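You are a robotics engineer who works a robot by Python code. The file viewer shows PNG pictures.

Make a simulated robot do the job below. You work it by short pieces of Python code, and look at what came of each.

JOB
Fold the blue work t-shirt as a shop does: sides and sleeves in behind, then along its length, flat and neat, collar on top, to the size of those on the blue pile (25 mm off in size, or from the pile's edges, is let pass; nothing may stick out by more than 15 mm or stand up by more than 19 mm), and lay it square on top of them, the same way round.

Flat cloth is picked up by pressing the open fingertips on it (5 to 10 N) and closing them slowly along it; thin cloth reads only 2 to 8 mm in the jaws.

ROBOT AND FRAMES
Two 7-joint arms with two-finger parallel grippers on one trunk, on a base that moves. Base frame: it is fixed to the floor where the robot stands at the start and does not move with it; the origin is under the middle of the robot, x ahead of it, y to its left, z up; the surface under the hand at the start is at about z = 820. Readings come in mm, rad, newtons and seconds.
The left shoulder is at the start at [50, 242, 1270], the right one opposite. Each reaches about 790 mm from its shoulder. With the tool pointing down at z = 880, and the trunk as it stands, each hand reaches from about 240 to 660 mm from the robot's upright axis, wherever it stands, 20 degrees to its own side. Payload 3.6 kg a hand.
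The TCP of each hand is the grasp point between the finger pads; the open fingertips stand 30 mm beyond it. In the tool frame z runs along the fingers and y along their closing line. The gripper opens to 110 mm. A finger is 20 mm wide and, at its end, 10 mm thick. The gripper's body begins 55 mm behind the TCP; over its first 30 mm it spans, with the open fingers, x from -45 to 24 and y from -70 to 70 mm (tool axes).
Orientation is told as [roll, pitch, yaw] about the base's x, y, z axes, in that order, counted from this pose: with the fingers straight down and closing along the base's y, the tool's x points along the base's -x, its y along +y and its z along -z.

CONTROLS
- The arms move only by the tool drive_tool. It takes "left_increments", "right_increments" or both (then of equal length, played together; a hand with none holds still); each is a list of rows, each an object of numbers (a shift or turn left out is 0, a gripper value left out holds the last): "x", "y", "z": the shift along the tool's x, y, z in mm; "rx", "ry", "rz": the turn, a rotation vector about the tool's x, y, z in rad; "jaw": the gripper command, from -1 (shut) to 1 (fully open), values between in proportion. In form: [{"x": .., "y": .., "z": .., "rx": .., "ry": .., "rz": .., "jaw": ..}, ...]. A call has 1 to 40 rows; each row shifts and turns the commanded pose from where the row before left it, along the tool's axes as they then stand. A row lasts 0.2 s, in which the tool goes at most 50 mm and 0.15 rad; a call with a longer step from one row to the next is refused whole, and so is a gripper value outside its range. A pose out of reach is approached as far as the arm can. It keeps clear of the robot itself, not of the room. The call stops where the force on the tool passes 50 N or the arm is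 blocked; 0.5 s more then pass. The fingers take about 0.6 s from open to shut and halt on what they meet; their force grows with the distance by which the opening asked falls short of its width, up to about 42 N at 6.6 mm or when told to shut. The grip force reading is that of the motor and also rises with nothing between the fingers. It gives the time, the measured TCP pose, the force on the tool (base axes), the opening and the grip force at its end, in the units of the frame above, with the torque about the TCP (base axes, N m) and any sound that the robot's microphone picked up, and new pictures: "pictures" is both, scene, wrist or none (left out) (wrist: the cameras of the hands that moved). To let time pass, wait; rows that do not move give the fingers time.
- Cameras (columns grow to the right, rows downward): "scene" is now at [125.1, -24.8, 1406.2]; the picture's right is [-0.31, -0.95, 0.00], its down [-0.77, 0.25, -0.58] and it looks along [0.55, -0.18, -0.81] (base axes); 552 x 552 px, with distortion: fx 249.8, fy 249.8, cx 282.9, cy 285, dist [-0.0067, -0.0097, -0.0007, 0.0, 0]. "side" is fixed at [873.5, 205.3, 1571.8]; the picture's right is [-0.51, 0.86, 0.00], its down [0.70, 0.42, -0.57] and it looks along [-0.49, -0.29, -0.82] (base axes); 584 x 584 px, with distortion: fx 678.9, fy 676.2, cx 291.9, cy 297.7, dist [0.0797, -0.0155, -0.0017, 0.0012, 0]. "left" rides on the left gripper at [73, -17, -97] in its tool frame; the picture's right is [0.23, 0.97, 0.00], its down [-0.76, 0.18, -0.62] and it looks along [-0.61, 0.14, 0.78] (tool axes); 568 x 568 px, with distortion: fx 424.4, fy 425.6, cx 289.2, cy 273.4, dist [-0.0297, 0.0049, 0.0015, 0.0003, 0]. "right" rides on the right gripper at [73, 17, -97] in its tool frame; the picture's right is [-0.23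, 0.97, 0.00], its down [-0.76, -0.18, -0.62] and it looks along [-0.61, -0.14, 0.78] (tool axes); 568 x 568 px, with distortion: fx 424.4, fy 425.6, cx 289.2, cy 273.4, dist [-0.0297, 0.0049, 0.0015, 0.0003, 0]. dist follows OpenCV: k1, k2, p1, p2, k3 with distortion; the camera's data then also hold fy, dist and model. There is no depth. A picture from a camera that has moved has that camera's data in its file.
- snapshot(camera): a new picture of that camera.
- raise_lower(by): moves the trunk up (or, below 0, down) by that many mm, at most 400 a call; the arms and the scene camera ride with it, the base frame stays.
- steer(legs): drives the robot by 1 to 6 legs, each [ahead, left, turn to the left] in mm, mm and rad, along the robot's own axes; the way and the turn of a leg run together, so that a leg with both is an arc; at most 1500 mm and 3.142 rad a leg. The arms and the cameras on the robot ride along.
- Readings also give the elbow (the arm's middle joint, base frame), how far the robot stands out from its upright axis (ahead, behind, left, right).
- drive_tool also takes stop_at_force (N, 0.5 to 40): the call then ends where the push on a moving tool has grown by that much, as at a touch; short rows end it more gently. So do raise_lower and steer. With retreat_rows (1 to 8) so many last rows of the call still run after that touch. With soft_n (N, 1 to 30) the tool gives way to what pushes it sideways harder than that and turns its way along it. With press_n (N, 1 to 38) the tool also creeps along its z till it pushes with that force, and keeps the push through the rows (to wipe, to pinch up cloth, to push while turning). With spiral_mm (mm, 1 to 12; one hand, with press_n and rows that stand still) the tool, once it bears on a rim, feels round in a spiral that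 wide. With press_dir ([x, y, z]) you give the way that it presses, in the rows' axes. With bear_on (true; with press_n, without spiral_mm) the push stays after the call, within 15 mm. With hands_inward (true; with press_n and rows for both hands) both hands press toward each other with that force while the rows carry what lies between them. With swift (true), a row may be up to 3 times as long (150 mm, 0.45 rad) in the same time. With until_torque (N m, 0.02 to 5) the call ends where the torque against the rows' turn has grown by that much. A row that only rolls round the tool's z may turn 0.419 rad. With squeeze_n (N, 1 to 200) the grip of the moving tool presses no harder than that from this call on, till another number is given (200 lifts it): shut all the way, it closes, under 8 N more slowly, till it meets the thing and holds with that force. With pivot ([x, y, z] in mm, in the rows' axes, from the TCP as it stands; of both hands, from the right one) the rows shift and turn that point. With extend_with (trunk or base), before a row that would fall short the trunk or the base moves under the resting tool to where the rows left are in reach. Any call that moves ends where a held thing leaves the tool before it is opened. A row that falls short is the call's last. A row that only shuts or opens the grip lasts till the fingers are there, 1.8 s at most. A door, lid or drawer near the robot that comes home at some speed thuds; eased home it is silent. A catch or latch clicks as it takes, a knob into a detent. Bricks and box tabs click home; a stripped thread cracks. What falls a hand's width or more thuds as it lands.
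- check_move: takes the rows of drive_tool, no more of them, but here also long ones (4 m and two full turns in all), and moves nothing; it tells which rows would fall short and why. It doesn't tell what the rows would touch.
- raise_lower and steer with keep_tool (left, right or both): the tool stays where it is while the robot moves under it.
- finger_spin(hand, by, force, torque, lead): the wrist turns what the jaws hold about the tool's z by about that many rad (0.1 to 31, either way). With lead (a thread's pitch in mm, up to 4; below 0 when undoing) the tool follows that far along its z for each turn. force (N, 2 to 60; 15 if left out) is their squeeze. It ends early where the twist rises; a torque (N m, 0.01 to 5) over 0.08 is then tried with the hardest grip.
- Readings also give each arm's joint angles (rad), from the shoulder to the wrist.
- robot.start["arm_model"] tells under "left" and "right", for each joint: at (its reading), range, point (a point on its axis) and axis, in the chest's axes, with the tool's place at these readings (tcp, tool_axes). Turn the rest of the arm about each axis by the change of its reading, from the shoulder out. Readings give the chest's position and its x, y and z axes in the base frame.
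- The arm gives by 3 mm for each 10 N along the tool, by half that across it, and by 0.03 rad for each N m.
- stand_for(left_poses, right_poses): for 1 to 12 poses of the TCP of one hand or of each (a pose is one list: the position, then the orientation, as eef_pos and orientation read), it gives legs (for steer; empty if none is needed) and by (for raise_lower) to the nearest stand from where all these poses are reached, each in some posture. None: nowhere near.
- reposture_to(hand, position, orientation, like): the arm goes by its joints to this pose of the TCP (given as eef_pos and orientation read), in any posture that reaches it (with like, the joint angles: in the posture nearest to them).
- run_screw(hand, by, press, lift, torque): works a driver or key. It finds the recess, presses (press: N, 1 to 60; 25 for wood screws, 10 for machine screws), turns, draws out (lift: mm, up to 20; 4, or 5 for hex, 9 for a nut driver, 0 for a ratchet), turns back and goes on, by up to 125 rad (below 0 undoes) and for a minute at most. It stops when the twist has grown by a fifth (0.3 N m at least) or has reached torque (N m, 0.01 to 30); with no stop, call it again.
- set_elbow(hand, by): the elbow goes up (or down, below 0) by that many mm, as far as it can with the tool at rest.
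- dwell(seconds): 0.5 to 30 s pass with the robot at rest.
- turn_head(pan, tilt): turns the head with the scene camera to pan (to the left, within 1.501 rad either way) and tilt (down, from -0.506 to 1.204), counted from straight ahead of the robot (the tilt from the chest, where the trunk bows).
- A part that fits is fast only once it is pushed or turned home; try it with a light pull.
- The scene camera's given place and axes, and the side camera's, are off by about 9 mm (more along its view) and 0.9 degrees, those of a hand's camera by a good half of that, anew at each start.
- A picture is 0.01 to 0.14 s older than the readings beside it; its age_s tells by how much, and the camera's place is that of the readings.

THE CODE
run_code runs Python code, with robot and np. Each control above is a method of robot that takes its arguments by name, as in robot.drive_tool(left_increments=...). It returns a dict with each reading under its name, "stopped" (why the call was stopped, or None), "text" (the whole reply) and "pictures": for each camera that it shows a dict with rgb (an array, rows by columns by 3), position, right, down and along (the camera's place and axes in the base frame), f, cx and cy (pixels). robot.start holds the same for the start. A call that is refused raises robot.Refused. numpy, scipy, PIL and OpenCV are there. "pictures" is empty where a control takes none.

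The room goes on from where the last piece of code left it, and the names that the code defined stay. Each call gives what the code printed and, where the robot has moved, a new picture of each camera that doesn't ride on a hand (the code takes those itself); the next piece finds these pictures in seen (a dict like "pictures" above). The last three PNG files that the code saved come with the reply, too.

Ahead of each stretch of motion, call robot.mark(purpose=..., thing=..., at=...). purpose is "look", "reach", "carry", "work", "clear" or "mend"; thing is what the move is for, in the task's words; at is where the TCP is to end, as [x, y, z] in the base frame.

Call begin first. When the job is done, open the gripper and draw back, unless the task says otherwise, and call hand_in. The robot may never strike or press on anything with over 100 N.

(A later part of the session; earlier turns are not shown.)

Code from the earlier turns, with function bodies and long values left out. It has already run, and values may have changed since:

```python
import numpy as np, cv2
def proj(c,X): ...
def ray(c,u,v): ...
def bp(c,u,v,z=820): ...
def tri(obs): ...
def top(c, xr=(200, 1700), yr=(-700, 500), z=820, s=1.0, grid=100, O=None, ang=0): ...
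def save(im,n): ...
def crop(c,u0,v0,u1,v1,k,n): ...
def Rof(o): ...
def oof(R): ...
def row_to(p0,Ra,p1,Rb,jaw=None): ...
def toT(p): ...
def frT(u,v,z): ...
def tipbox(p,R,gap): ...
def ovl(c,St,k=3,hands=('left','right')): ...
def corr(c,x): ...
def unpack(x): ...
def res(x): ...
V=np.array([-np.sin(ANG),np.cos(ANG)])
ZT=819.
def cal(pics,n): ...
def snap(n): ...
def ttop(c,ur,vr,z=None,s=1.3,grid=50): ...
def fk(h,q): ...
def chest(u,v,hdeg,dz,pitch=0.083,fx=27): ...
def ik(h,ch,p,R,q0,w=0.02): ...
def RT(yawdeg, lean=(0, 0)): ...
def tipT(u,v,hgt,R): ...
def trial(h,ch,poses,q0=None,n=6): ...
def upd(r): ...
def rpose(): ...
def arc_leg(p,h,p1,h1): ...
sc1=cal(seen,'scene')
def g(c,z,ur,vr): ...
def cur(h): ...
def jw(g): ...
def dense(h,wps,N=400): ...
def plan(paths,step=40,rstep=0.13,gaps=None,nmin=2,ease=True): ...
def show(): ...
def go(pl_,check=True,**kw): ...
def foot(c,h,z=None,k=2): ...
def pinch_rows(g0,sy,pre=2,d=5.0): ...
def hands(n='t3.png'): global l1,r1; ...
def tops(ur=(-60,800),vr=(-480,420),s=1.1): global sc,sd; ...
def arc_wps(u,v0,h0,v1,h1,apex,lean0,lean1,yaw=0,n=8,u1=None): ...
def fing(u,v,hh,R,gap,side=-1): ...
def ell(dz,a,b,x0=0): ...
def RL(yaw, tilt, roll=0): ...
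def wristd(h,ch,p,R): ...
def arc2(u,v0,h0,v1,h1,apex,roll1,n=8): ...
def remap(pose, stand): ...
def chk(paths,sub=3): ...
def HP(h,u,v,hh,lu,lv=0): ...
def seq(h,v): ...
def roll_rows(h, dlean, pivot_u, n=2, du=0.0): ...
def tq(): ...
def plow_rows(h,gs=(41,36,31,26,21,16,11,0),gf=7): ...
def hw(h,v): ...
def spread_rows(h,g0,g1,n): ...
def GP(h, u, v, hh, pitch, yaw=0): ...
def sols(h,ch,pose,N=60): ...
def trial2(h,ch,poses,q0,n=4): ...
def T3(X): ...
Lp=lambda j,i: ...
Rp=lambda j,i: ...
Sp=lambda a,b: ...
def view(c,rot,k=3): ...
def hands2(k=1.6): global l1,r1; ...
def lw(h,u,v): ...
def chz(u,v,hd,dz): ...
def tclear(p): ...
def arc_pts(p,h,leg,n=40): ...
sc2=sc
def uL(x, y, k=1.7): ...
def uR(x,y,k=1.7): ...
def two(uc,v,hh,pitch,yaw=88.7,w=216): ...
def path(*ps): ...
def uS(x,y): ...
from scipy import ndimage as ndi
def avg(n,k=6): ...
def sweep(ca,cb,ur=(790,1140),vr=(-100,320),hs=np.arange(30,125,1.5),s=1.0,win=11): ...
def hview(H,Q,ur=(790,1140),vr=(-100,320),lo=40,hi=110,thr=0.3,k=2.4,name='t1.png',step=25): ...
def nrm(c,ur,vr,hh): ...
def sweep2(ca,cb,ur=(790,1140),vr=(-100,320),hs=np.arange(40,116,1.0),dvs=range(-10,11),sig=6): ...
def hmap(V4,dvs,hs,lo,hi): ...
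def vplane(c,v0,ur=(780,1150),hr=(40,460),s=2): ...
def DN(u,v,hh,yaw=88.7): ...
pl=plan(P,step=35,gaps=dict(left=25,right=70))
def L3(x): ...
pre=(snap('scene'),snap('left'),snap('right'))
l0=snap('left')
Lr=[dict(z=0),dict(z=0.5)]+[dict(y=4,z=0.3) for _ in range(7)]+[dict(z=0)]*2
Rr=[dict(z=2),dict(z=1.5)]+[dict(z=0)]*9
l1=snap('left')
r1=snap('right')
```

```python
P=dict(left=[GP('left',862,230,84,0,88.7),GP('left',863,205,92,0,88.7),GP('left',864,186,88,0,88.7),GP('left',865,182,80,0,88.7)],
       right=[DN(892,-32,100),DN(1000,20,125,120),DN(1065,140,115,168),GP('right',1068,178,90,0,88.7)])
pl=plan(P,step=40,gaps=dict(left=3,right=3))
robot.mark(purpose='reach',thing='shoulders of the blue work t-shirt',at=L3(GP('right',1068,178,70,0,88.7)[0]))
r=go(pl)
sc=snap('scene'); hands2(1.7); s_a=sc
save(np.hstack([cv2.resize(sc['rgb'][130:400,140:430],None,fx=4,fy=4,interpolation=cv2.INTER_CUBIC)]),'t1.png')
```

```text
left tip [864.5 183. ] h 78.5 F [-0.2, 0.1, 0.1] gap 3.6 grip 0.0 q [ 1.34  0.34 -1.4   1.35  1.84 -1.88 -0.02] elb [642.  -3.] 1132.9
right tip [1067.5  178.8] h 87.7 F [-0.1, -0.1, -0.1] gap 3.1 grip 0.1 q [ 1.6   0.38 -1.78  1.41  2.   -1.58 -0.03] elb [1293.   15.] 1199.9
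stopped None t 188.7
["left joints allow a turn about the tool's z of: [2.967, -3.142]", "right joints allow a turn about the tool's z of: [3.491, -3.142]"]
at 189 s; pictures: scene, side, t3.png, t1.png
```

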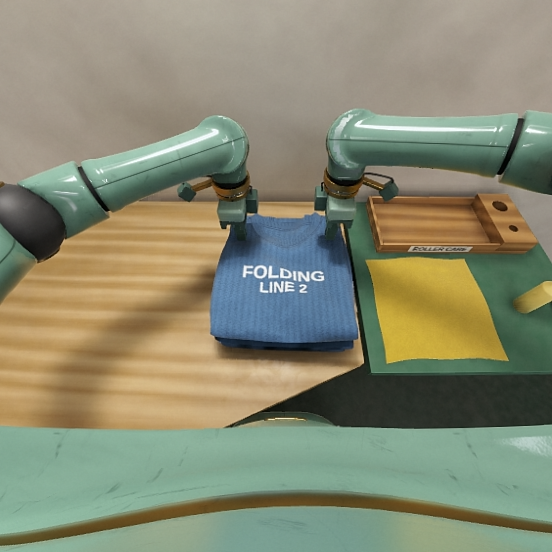

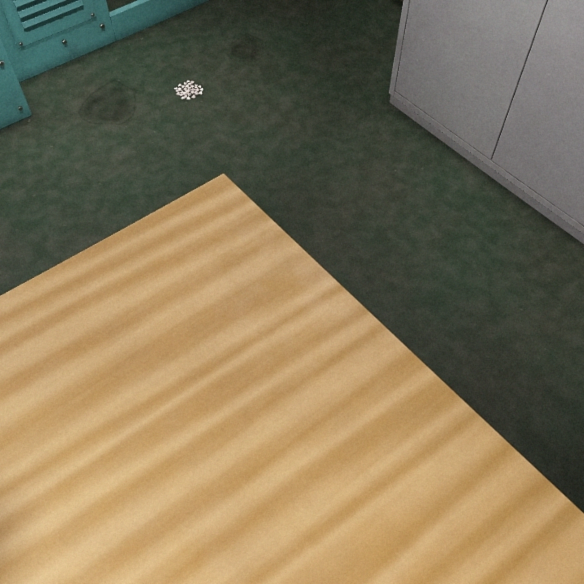

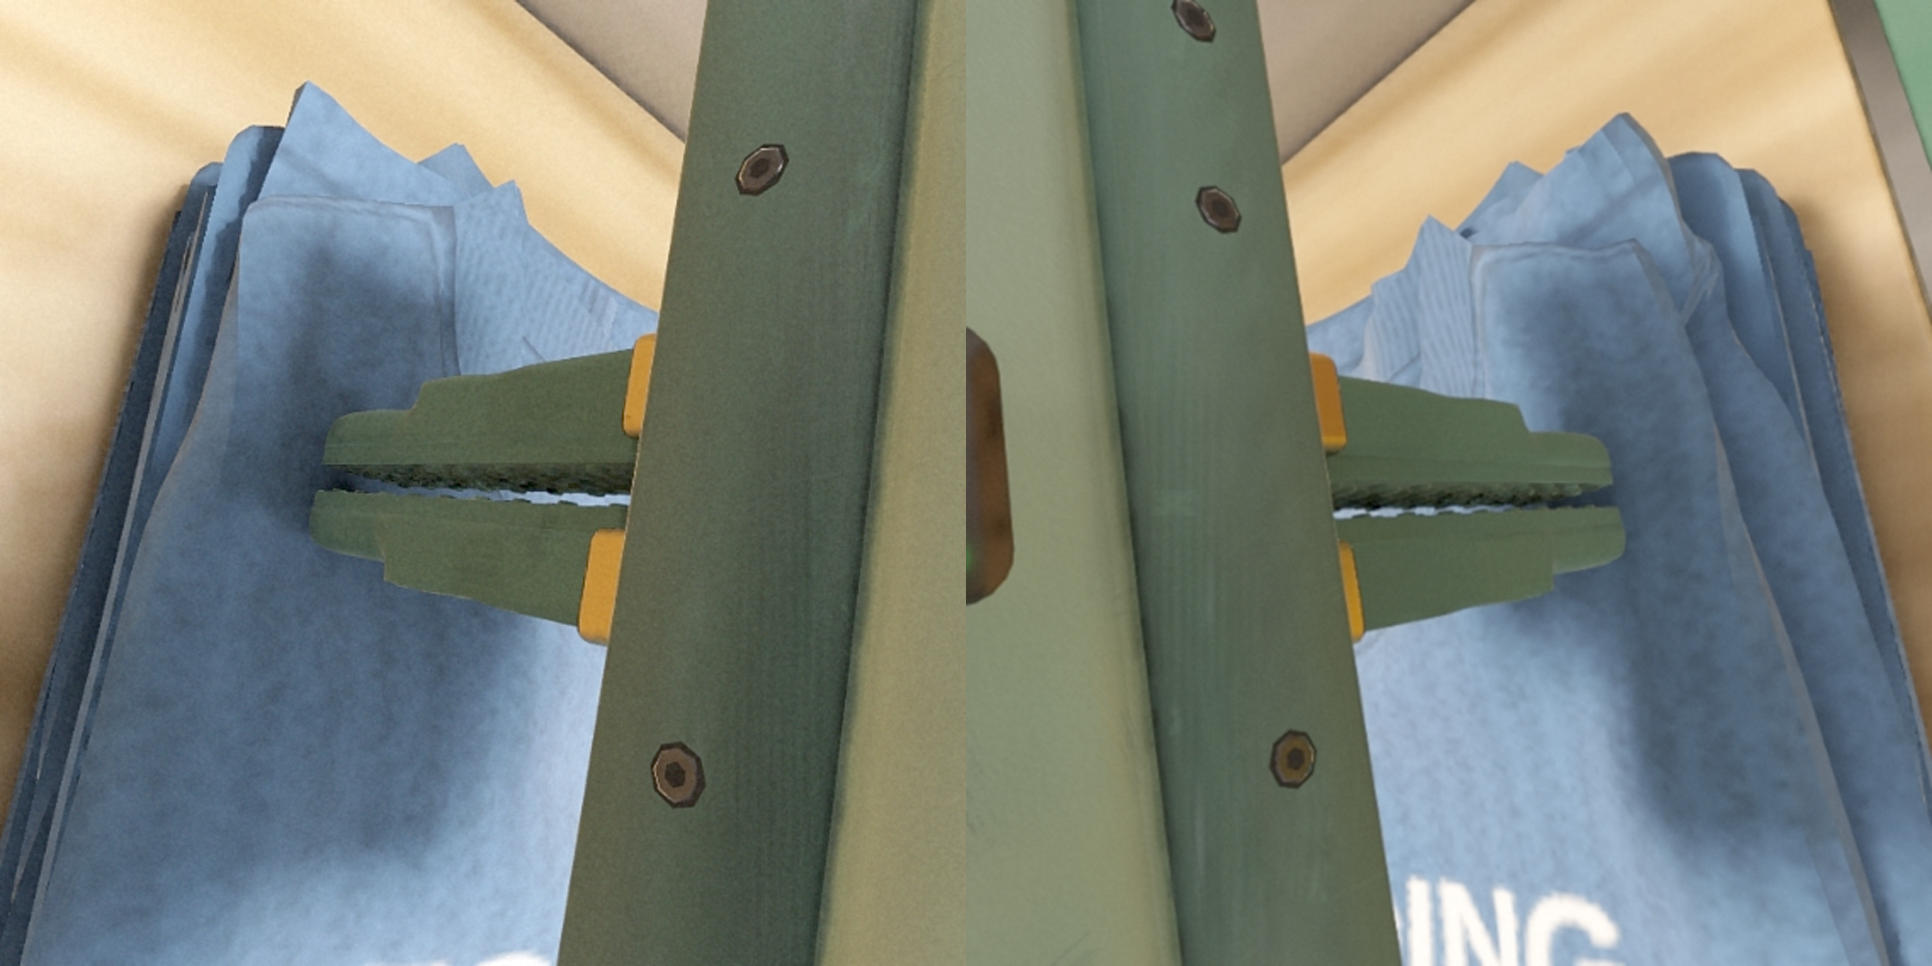

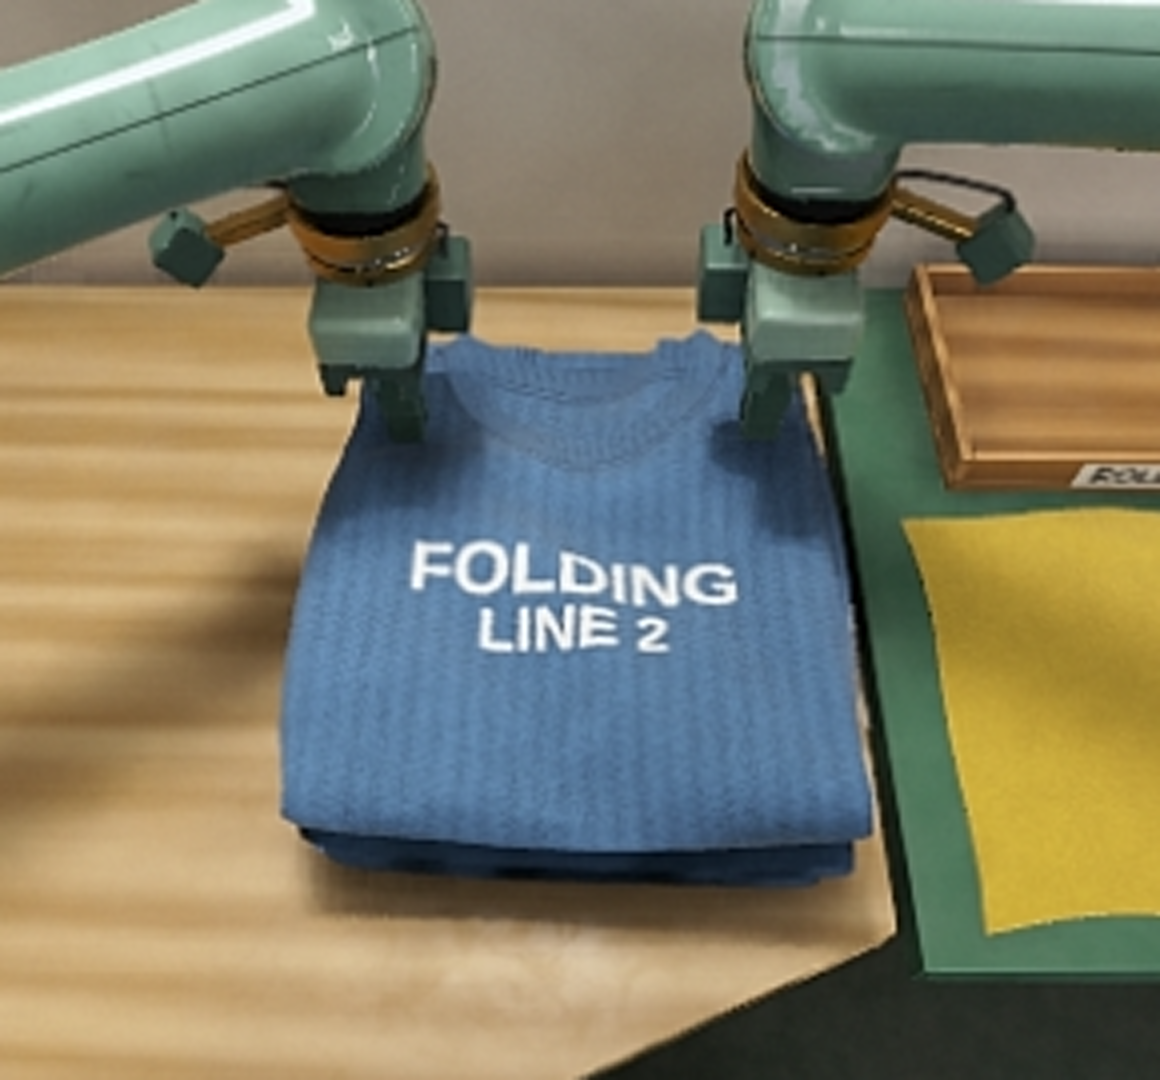

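```python
robot.mark(purpose='work',thing='slide the top half of the blue work t-shirt toward the wall',at=L3(GP('right',1068,200,68,0,88.7)[0]))
r=go(dict(left_increments=[dict(z=3),dict(z=3),dict(z=3)],right_increments=[dict(z=6),dict(z=6),dict(z=4)]),check=False)
l0=snap('left'); r0=snap('right'); s0=snap('scene')
Lr=[dict(z=0)]*3+[dict(y=4)]*5+[dict(z=0)]
Rr=[dict(z=0)]*3+[dict(y=-4)]*5+[dict(z=0)]
r=go(dict(left_increments=Lr,right_increments=Rr),check=False,press_n=6)
sc=snap('scene'); hands2(1.7)
save(np.hstack([ttop(c,(790,1140),(-100,320),z=ZT+75,s=2.2,grid=25) for c in (s0,sc)]),'t1.png')
save(np.vstack([np.hstack([ttop(c,(1000,1140),(120,320),z=ZT+68,s=3.4,grid=25) for c in (r0,r1)]),np.hstack([ttop(c,(800,940),(120,320),z=ZT+66,s=3.4,grid=25) for c in (l0,l1)])]),'t2.png')
```

```text
left tip [864.5 183.4] h 70.2 F [-0.1, 0.7, 2.0] gap 1.9 grip 0.1 q [ 1.32  0.34 -1.4   1.34  1.82 -1.86 -0.04] elb [644.  -4.] 1128.9
right tip [1067.9  178.5] h 71.3 F [-0.2, -0.3, 0.7] gap 3.1 grip 0.0 q [ 1.57  0.38 -1.79  1.39  1.96 -1.55 -0.04] elb [1291.   14.] 1189.8
stopped None t 189.9
["left joints allow a turn about the tool's z of: [2.967, -3.142]", "right joints allow a turn about the tool's z of: [3.316, -2.967]"]
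left tip [865.7 201.4] h 68.0 F [-1.3, -3.3, 5.3] gap 1.9 grip 0.1 q [ 1.32  0.29 -1.38  1.21  1.81 -1.85 -0.12] elb [659.  -0.] 1128.9
right tip [1067.1  197. ] h 66.5 F [-1.0, -2.8, 5.1] gap 2.9 grip 0.0 q [ 1.54  0.33 -1.77  1.26  1.97 -1.56 -0.12] elb [1277.   17.] 1182.8
stopped None t 192.3
["left joints allow a turn about the tool's z of: [2.793, -3.142]", "right joints allow a turn about the tool's z of: [3.491, -2.967]"]
at 192 s; pictures: scene, side, t3.png, t1.png, t2.png
```

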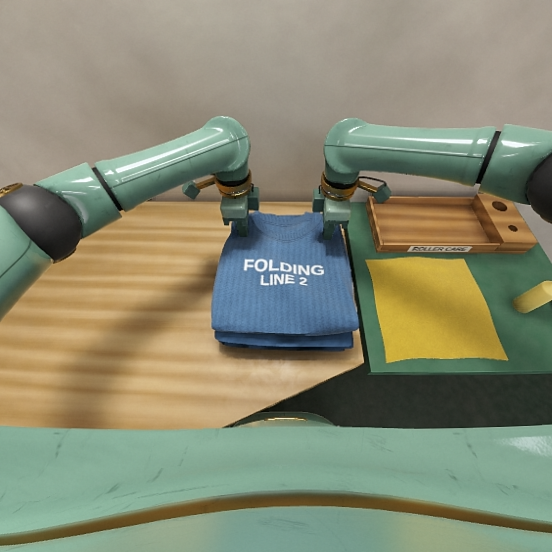

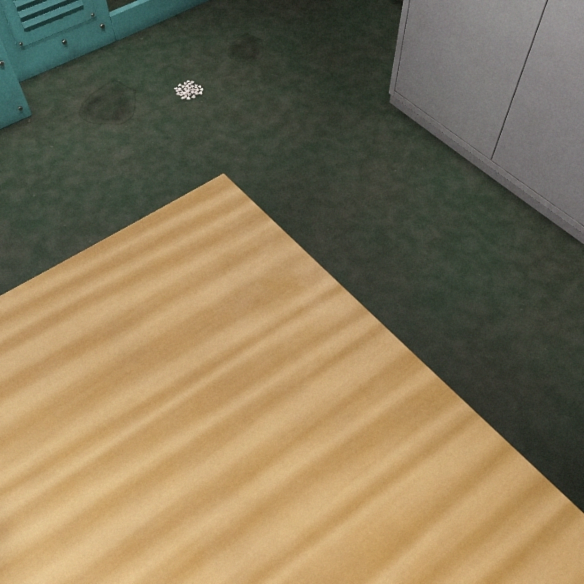

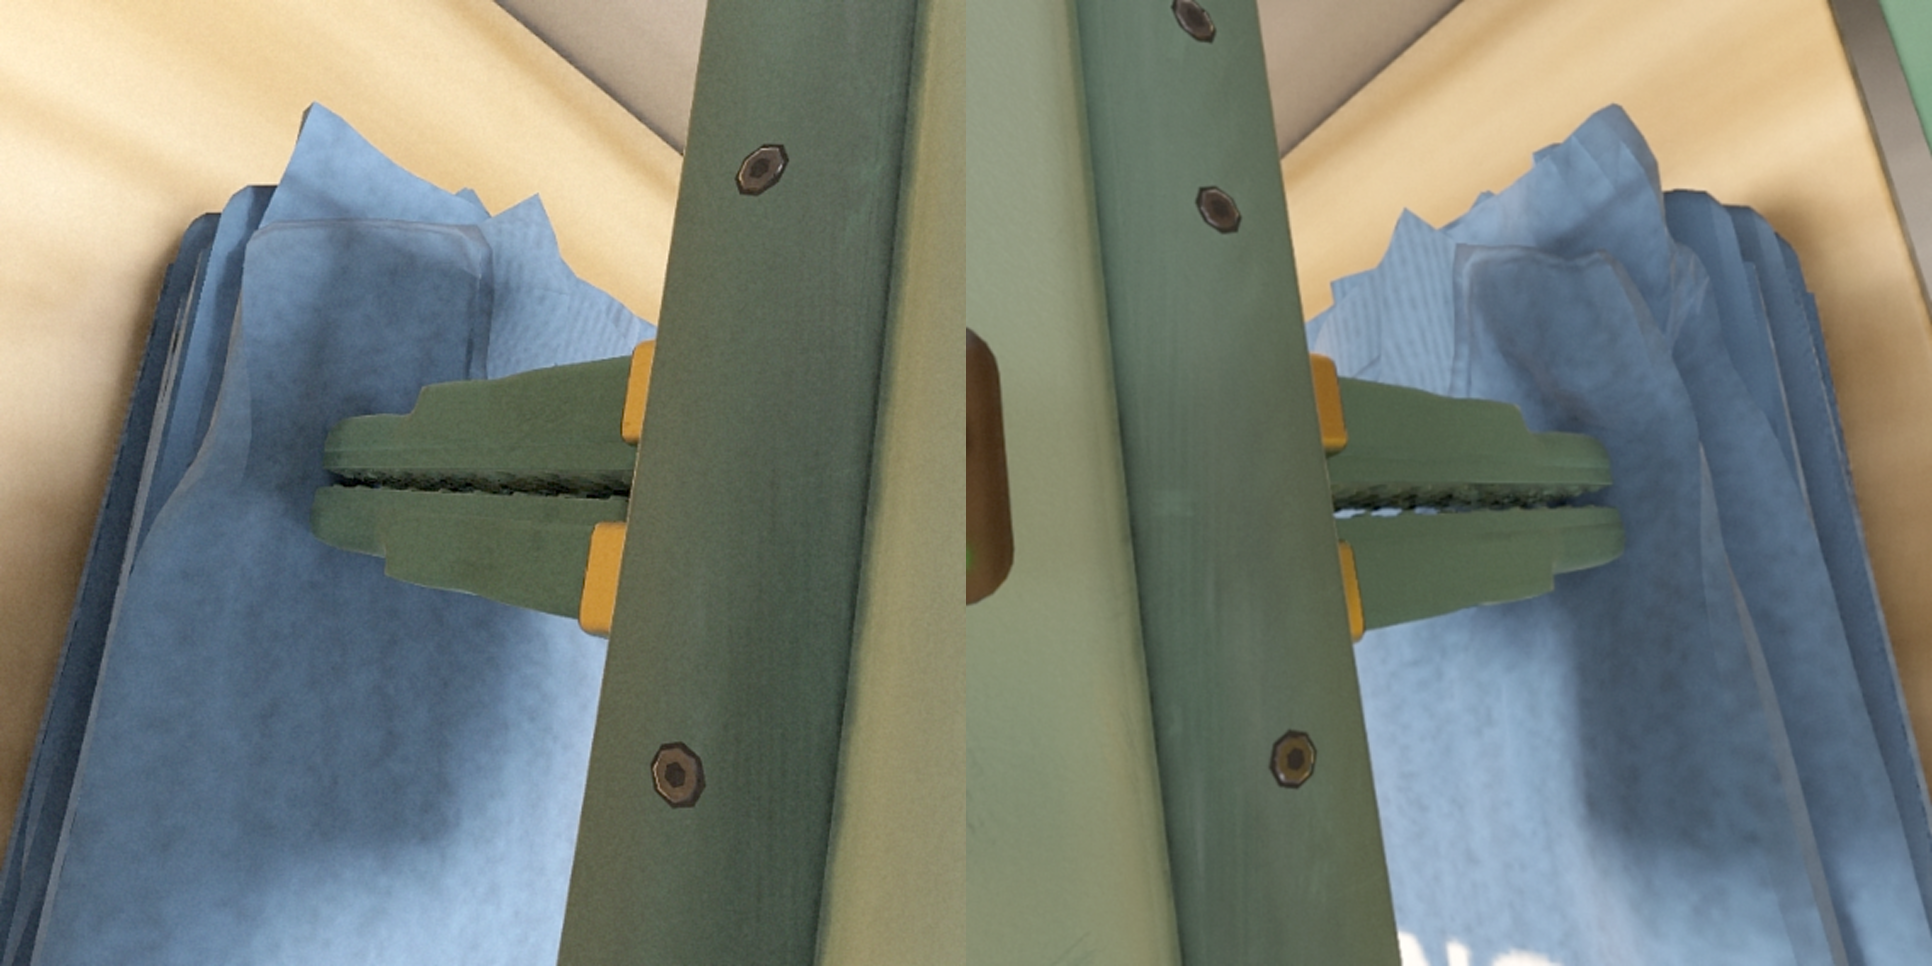

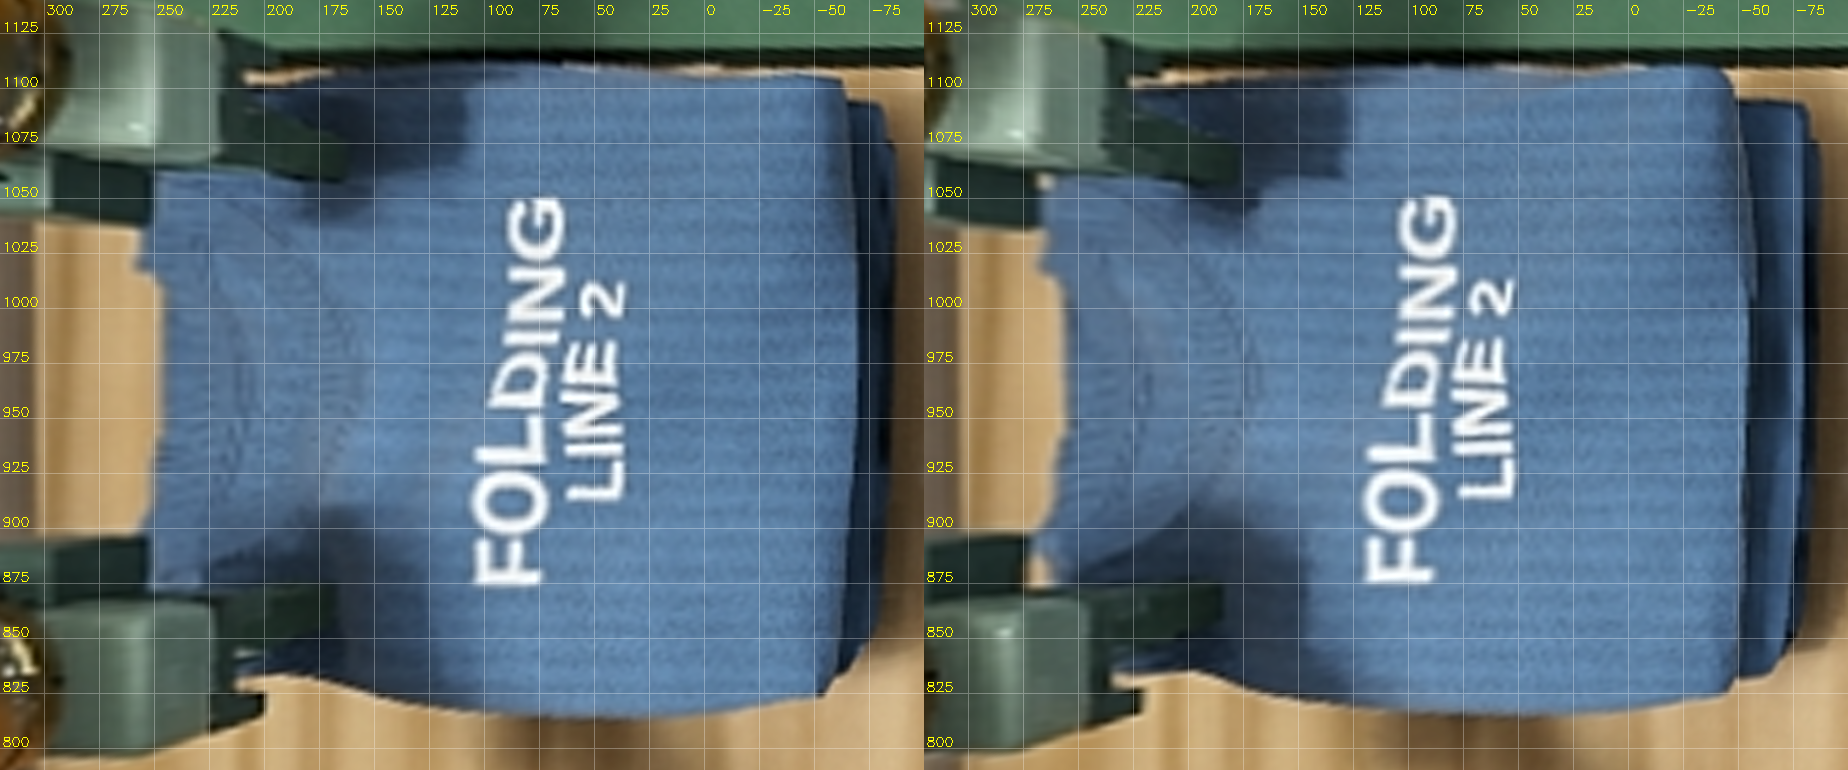

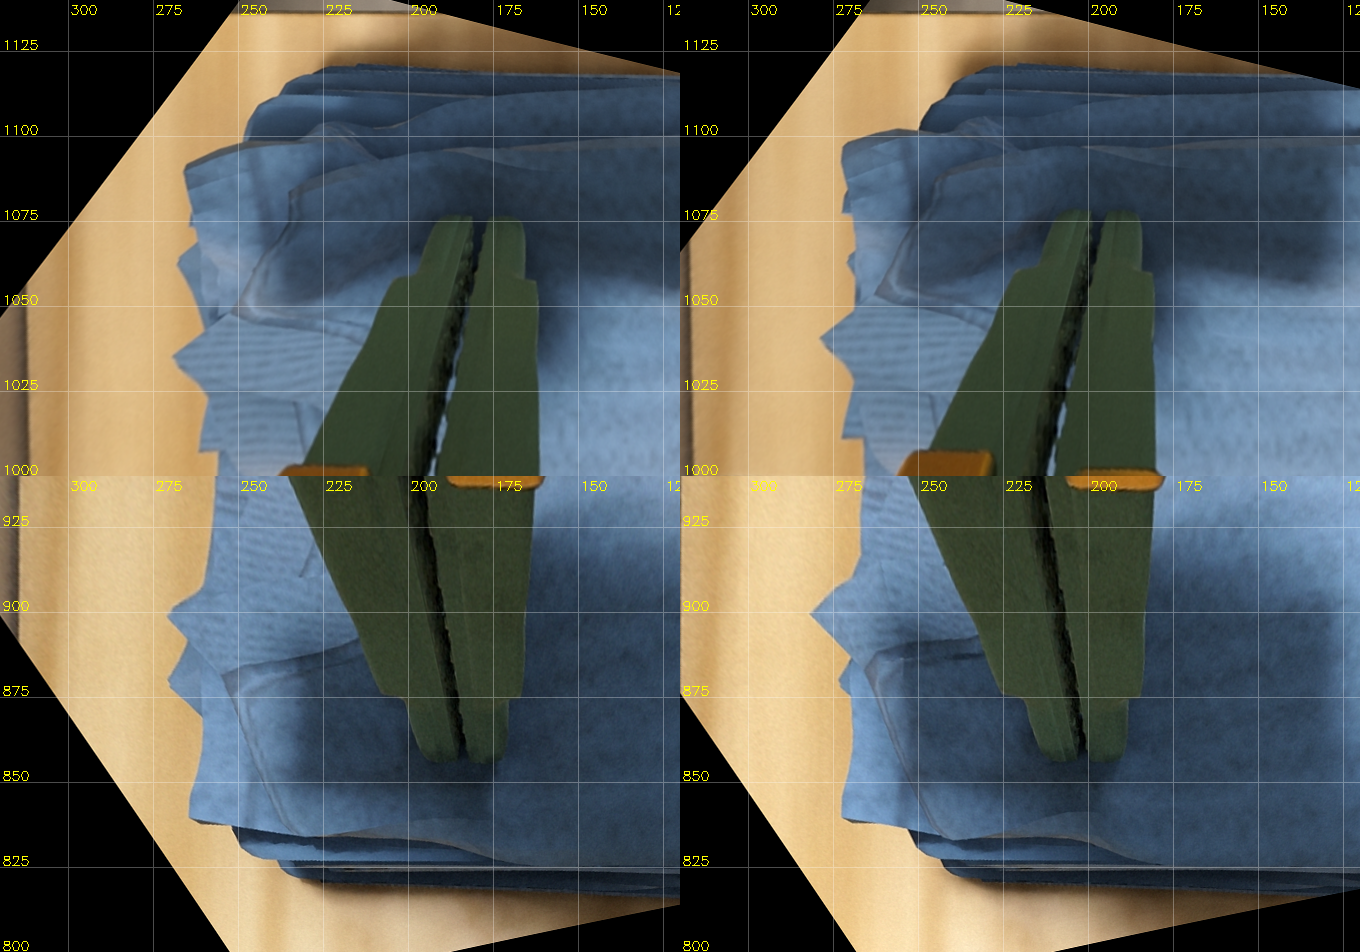

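```python
def track(c0,c1,u,v,hh,w=9,rng=24,s=3):
    A=ttop(c0,(u-w,u+w),(v-w,v+w),z=ZT+hh,s=s,grid=0).astype(np.float32).mean(2)
    B=ttop(c1,(u-w-8,u+w+8),(v-w-rng,v+w+rng),z=ZT+hh,s=s,grid=0).astype(np.float32).mean(2)
    f=lambda g:ndi.gaussian_filter(g,1.2)-ndi.gaussian_filter(g,6)
    m=cv2.matchTemplate(f(B),f(A),cv2.TM_CCOEFF_NORMED); i,j=np.unravel_index(m.argmax(),m.shape)
    return (round(8-i/s,1),round(rng-j/s,1),round(float(m.max()),2))
l1a,r1a=avg('left'),avg('right')
for u in (845,870,895,920):
    print('L',u,[(v,)+track(l0,l1a,u,v,70) for v in (135,150,215,232)])
for u in (1015,1040,1065,1085,1105):
    print('R',u,[(v,)+track(r0,r1a,u,v,72) for v in (120,135,150,215,232)])
f=lambda c:cv2.resize(np.clip((c['rgb']/255.)**0.8*255,0,255).astype(np.uint8),None,fx=1.7,fy=1.7,interpolation=cv2.INTER_CUBIC)
save(np.hstack([np.rot90(f(r0),-1),np.rot90(f(r1a),-1)]).copy(),'t1.png')
sa=avg('scene',8)
g=lambda c:cv2.resize(np.clip((c['rgb'][250:360,200:370]/255.)**0.7*255,0,255).astype(np.uint8),None,fx=5.6,fy=5.6,interpolation=cv2.INTER_CUBIC)
save(np.hstack([g(s0),g(sa)]),'t2.png')
```

```text
L 845 [(135, np.float64(-0.7), np.float64(15.3), 0.72), (150, np.float64(-1.0), np.float64(15.0), 0.73), (215, np.float64(-0.7), np.float64(12.3), 0.67), (232, np.float64(-2.0), np.float64(15.7), 0.36)]
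L 870 [(135, np.float64(-2.3), np.float64(15.7), 0.72), (150, np.float64(-2.3), np.float64(15.7), 0.66), (215, np.float64(-0.7), np.float64(15.3), 0.52), (232, np.float64(3.7), np.float64(15.7), 0.42)]
L 895 [(135, np.float64(-3.3), np.float64(15.7), 0.7), (150, np.float64(-2.3), np.float64(15.7), 0.65), (215, np.float64(1.3), np.float64(18.0), 0.85), (232, np.float64(2.3), np.float64(21.3), 0.43)]
L 920 [(135, np.float64(-2.3), np.float64(15.7), 0.59), (150, np.float64(-3.3), np.float64(16.0), 0.66), (215, np.float64(6.0), np.float64(20.7), 0.53), (232, np.float64(-0.7), np.float64(17.3), 0.91)]
R 1015 [(120, np.float64(3.0), np.float64(16.3), 0.75), (135, np.float64(4.3), np.float64(16.3), 0.79), (150, np.float64(5.0), np.float64(16.0), 0.72), (215, np.float64(4.0), np.float64(16.3), 0.83), (232, np.float64(4.0), np.float64(16.0), 0.76)]
R 1040 [(120, np.float64(1.3), np.float64(16.3), 0.71), (135, np.float64(3.7), np.float64(18.0), 0.63), (150, np.float64(4.0), np.float64(17.7), 0.56), (215, np.float64(5.0), np.float64(15.7), 0.87), (232, np.float64(4.7), np.float64(12.0), 0.59)]
R 1065 [(120, np.float64(0.0), np.float64(20.3), 0.54), (135, np.float64(1.3), np.float64(17.7), 0.72), (150, np.float64(1.7), np.float64(17.3), 0.75), (215, np.float64(2.0), np.float64(18.3), 0.63), (232, np.float64(7.0), np.float64(11.0), 0.39)]
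R 1085 [(120, np.float64(0.3), np.float64(15.7), 0.78), (135, np.float64(0.7), np.float64(16.0), 0.82), (150, np.float64(1.3), np.float64(15.7), 0.75), (215, np.float64(3.0), np.float64(12.7), 0.56), (232, np.float64(0.0), np.float64(16.3), 0.4)]
R 1105 [(120, np.float64(-0.7), np.float64(22.3), 0.79), (135, np.float64(-0.3), np.float64(10.7), 0.81), (150, np.float64(0.7), np.float64(-6.0), 0.73), (215, np.float64(0.7), np.float64(10.3), 0.67), (232, np.float64(0.0), np.float64(3.3), 0.44)]
at 192 s; pictures: t1.png, t2.png
```

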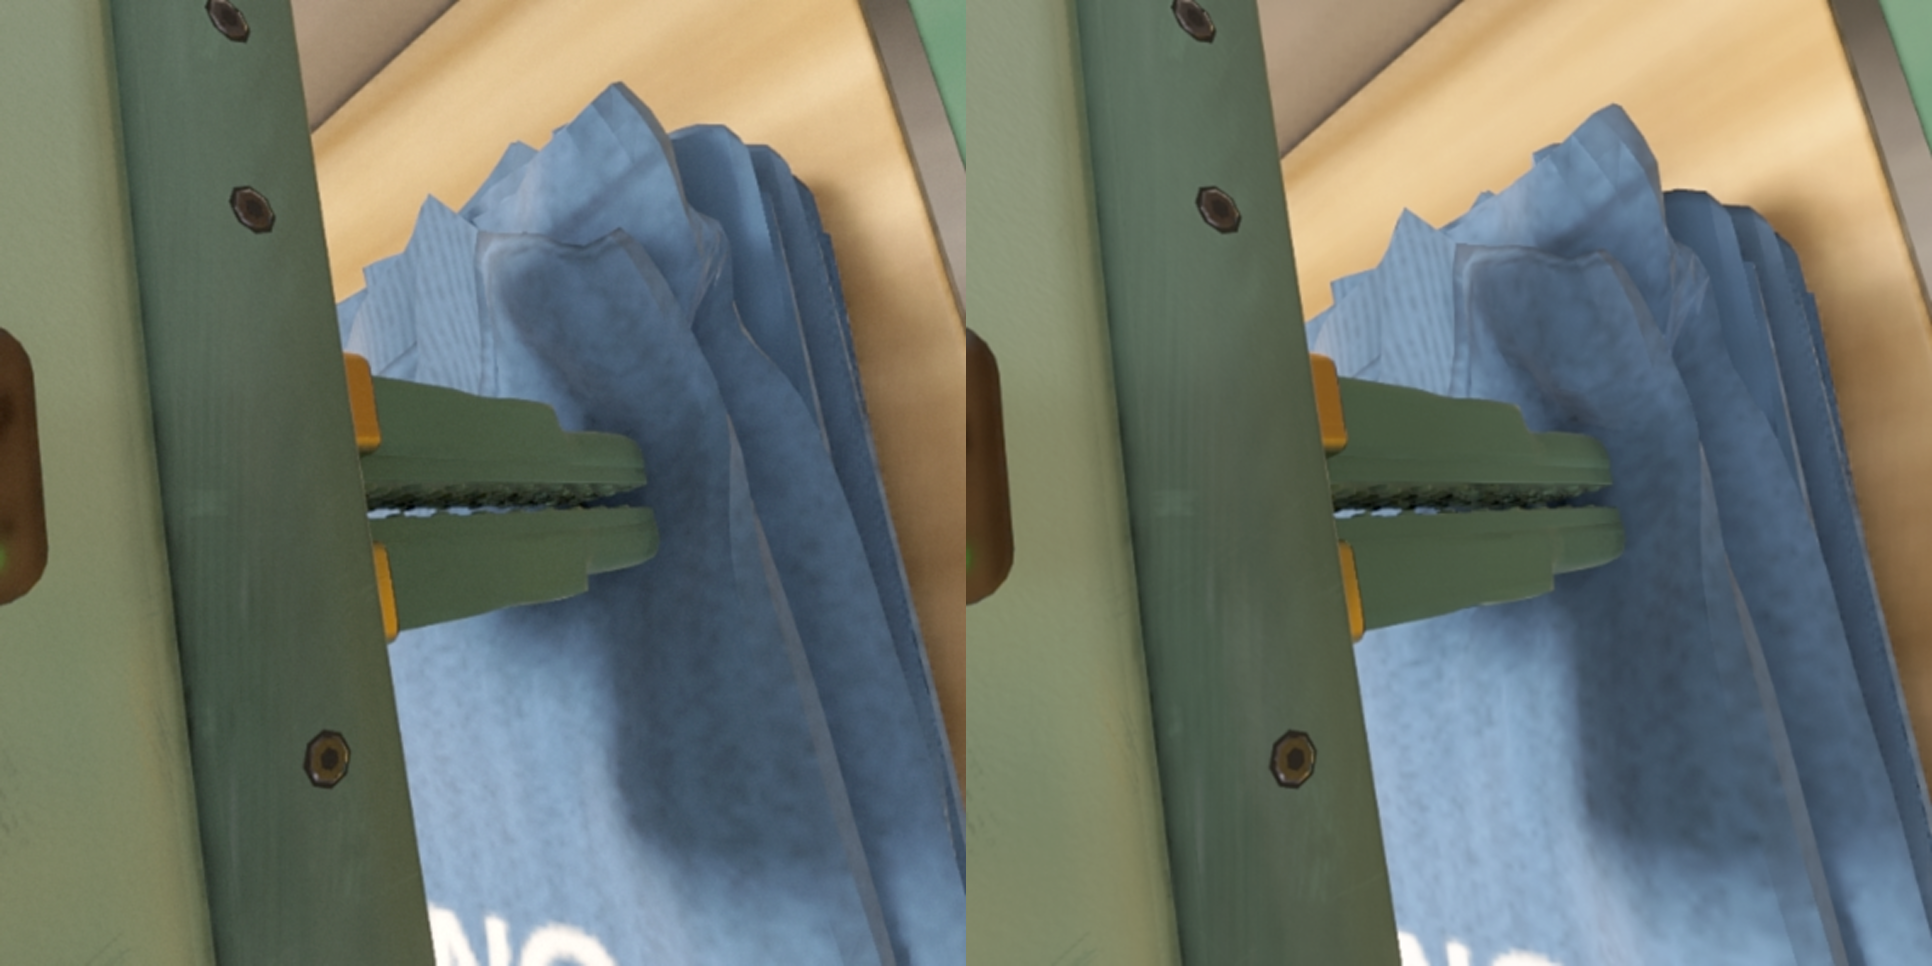

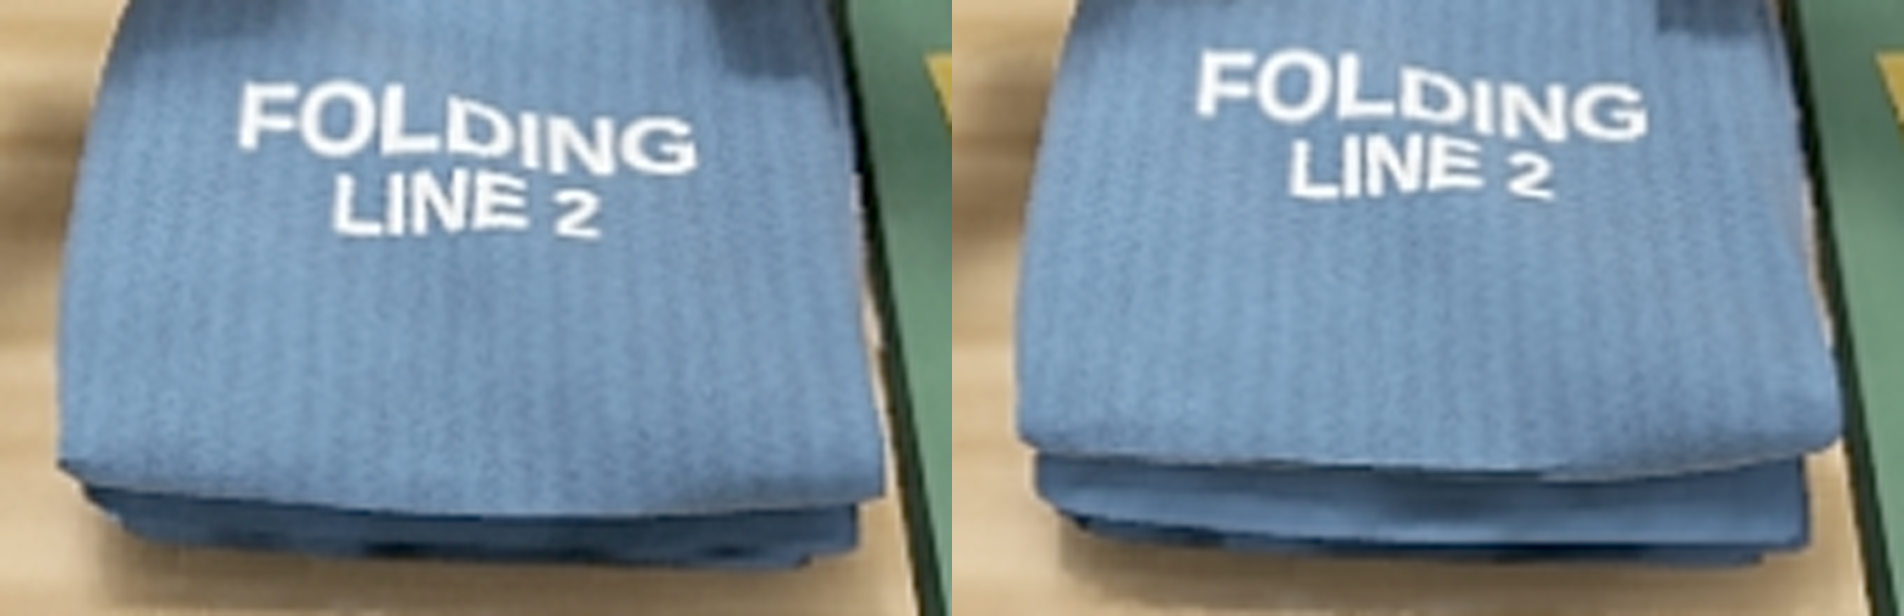

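```python
l0,r0,s0=l1a,r1a,sa
Lr=[dict(z=0)]*3+[dict(y=3)]*4+[dict(z=0)]
Rr=[dict(z=0)]*3+[dict(y=-3)]*4+[dict(z=0)]
robot.mark(purpose='work',thing='slide the top half of the blue work t-shirt toward the wall',at=L3(GP('right',1068,210,66,0,88.7)[0]))
r=go(dict(left_increments=Lr,right_increments=Rr),check=False,press_n=14)
l1a,r1a,sa=avg('left'),avg('right'),avg('scene',8)
def tr(c0,c1,pts,hh): return [(p,)+tuple(float(x) for x in track(c0,c1,p[0],p[1],hh,w=7,rng=16)) for p in pts]
print('top L',tr(l0,l1a,[(845,165),(880,165),(895,235)],70)); print('top R',tr(r0,r1a,[(1040,160),(1085,160),(1040,235)],72))
print('low R',tr(r0,r1a,[(1106,135),(1106,150),(1105,170),(1085,258)],62)); print('low L',tr(l0,l1a,[(850,262)],62))
save(np.hstack([ttop(c,(790,1140),(-100,320),z=ZT+75,s=2.2,grid=25) for c in (s0,sa)]),'t1.png')
save(np.vstack([np.hstack([ttop(c,(1000,1140),(120,320),z=ZT+68,s=3.4,grid=25) for c in (r0,r1a)]),np.hstack([ttop(c,(800,940),(120,320),z=ZT+66,s=3.4,grid=25) for c in (l0,l1a)])]),'t2.png')
```

```text
left tip [866.6 211.2] h 67.1 F [-2.9, -6.6, 13.1] gap 2.2 grip 0.6 q [ 1.33  0.25 -1.37  1.13  1.8  -1.84 -0.18] elb [670.   1.] 1128.8
right tip [1066.5  206.2] h 65.0 F [-2.8, -7.6, 15.0] gap 2.9 grip 0.0 q [ 1.53  0.3  -1.75  1.18  1.98 -1.57 -0.17] elb [1268.   18.] 1179.1
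stopped None t 194.2
["left joints allow a turn about the tool's z of: [2.793, -3.316]", "right joints allow a turn about the tool's z of: [3.491, -2.793]"]
top L [((845, 165), 0.3, 9.0, 0.85), ((880, 165), -1.0, 9.3, 0.84), ((895, 235), 0.3, 9.3, 0.96)]
top R [((1040, 160), 1.0, 9.7, 0.77), ((1085, 160), 0.7, 10.3, 0.88), ((1040, 235), 1.7, 8.0, 0.96)]
low R [((1106, 135), -0.3, 8.7, 0.91), ((1106, 150), -0.3, 8.3, 0.98), ((1105, 170), -0.3, 8.0, 0.94), ((1085, 258), 0.0, 8.3, 0.96)]
low L [((850, 262), 0.3, 7.3, 0.94)]
at 195 s; pictures: scene, side, t1.png, t2.png
```

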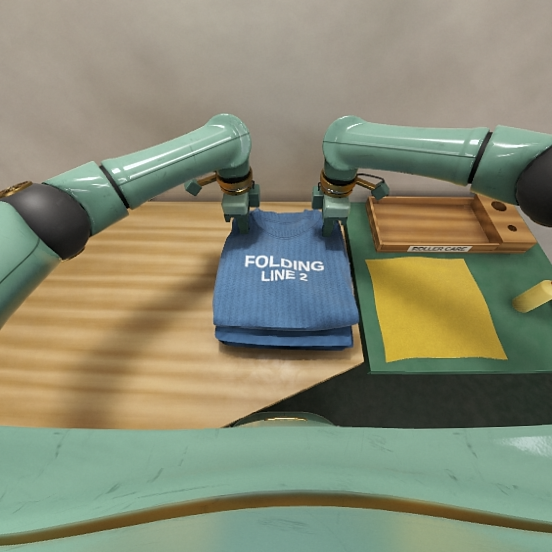

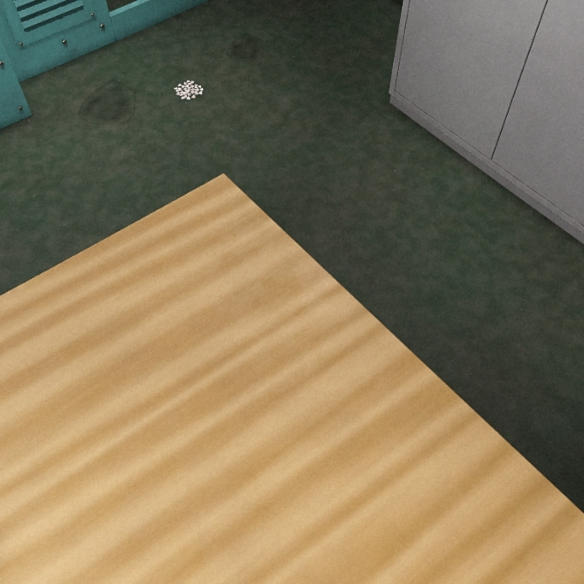

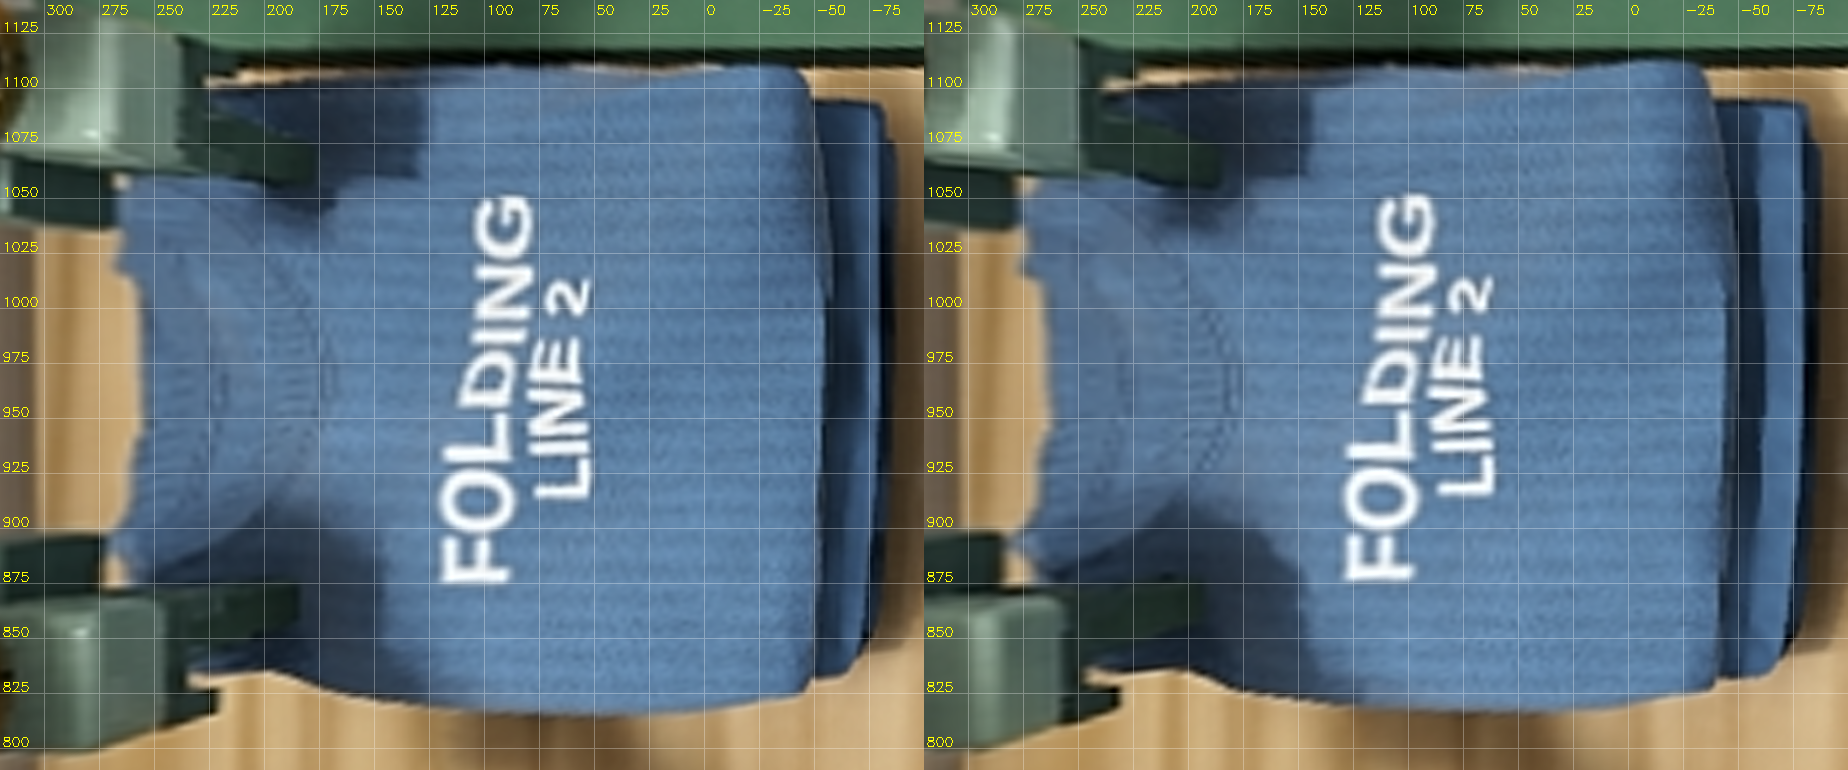

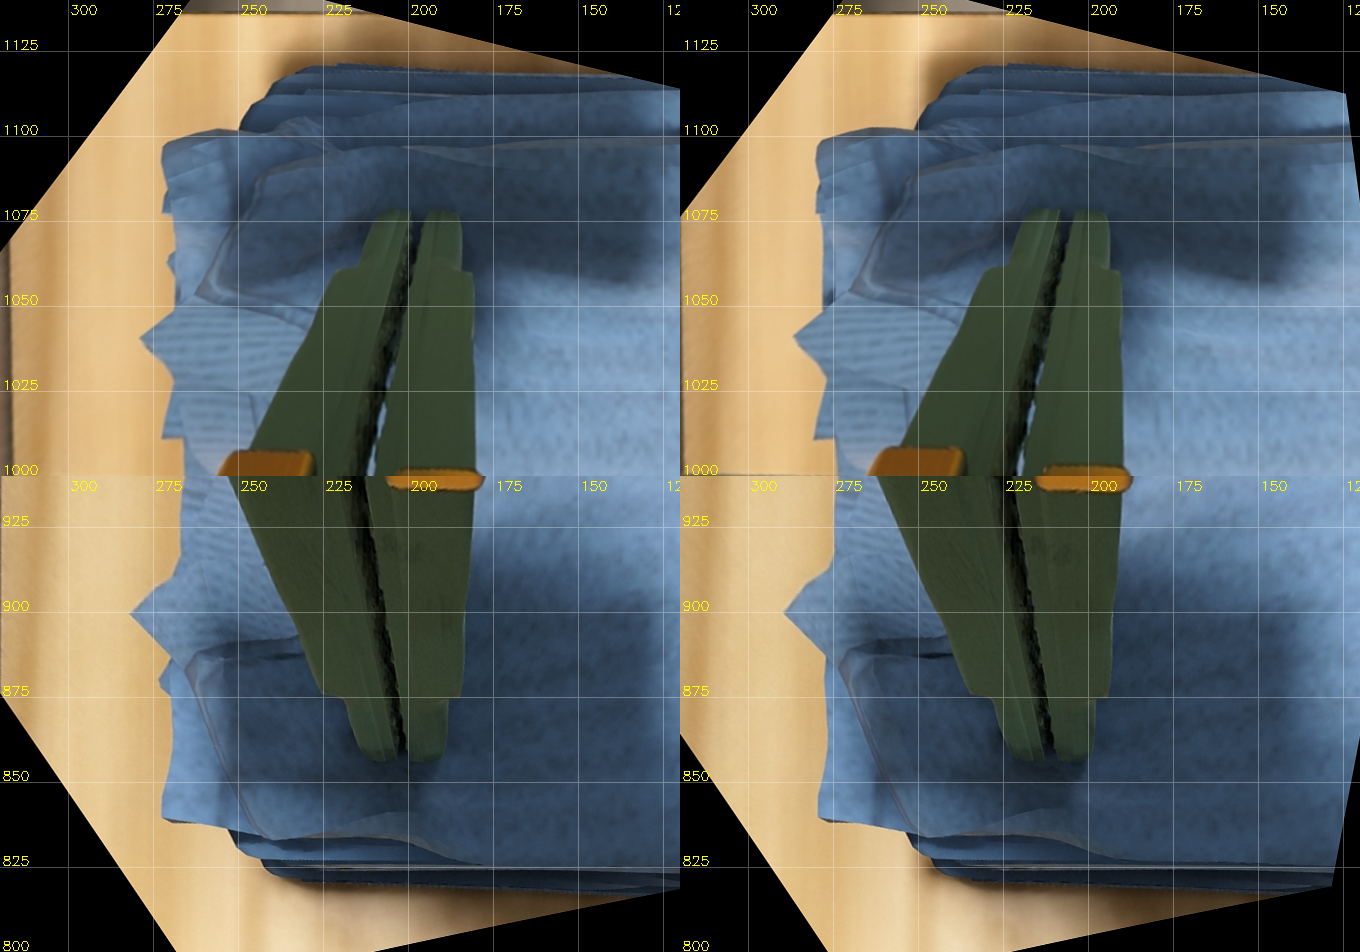

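```python
crop(sa,360,180,552,380,5,'t1.png')
print('sc1',sc1['position'],'sc2',sc2['position'])
crop(sc1,420,140,530,240,9,'t2.png'); crop(sc2,270,0,330,60,12,'t3.png')
for px in [(520,305),(530,300),(372,372),(385,361),(508,360),(466,259),(378,251),(530,251)]: print(px,T3(bp(sa,*px,ZT+3)))
```

```text
sc1 [ 869.042 -591.915 1400.539] sc2 [ -54.252  117.968 1352.875]
(520, 305) [1528.1   40.6    3. ]
(530, 300) [1559.7   54.     3. ]
(372, 372) [1146.3 -112.7    3. ]
(385, 361) [1177.4  -90.4    3. ]
(508, 360) [1441.5  -88.7    3. ]
(466, 259) [1444.   174.1    3. ]
(378, 251) [1215.4  198.3    3. ]
(530, 251) [1633.5  202.9    3. ]
at 195 s; pictures: t1.png, t2.png, t3.png
```

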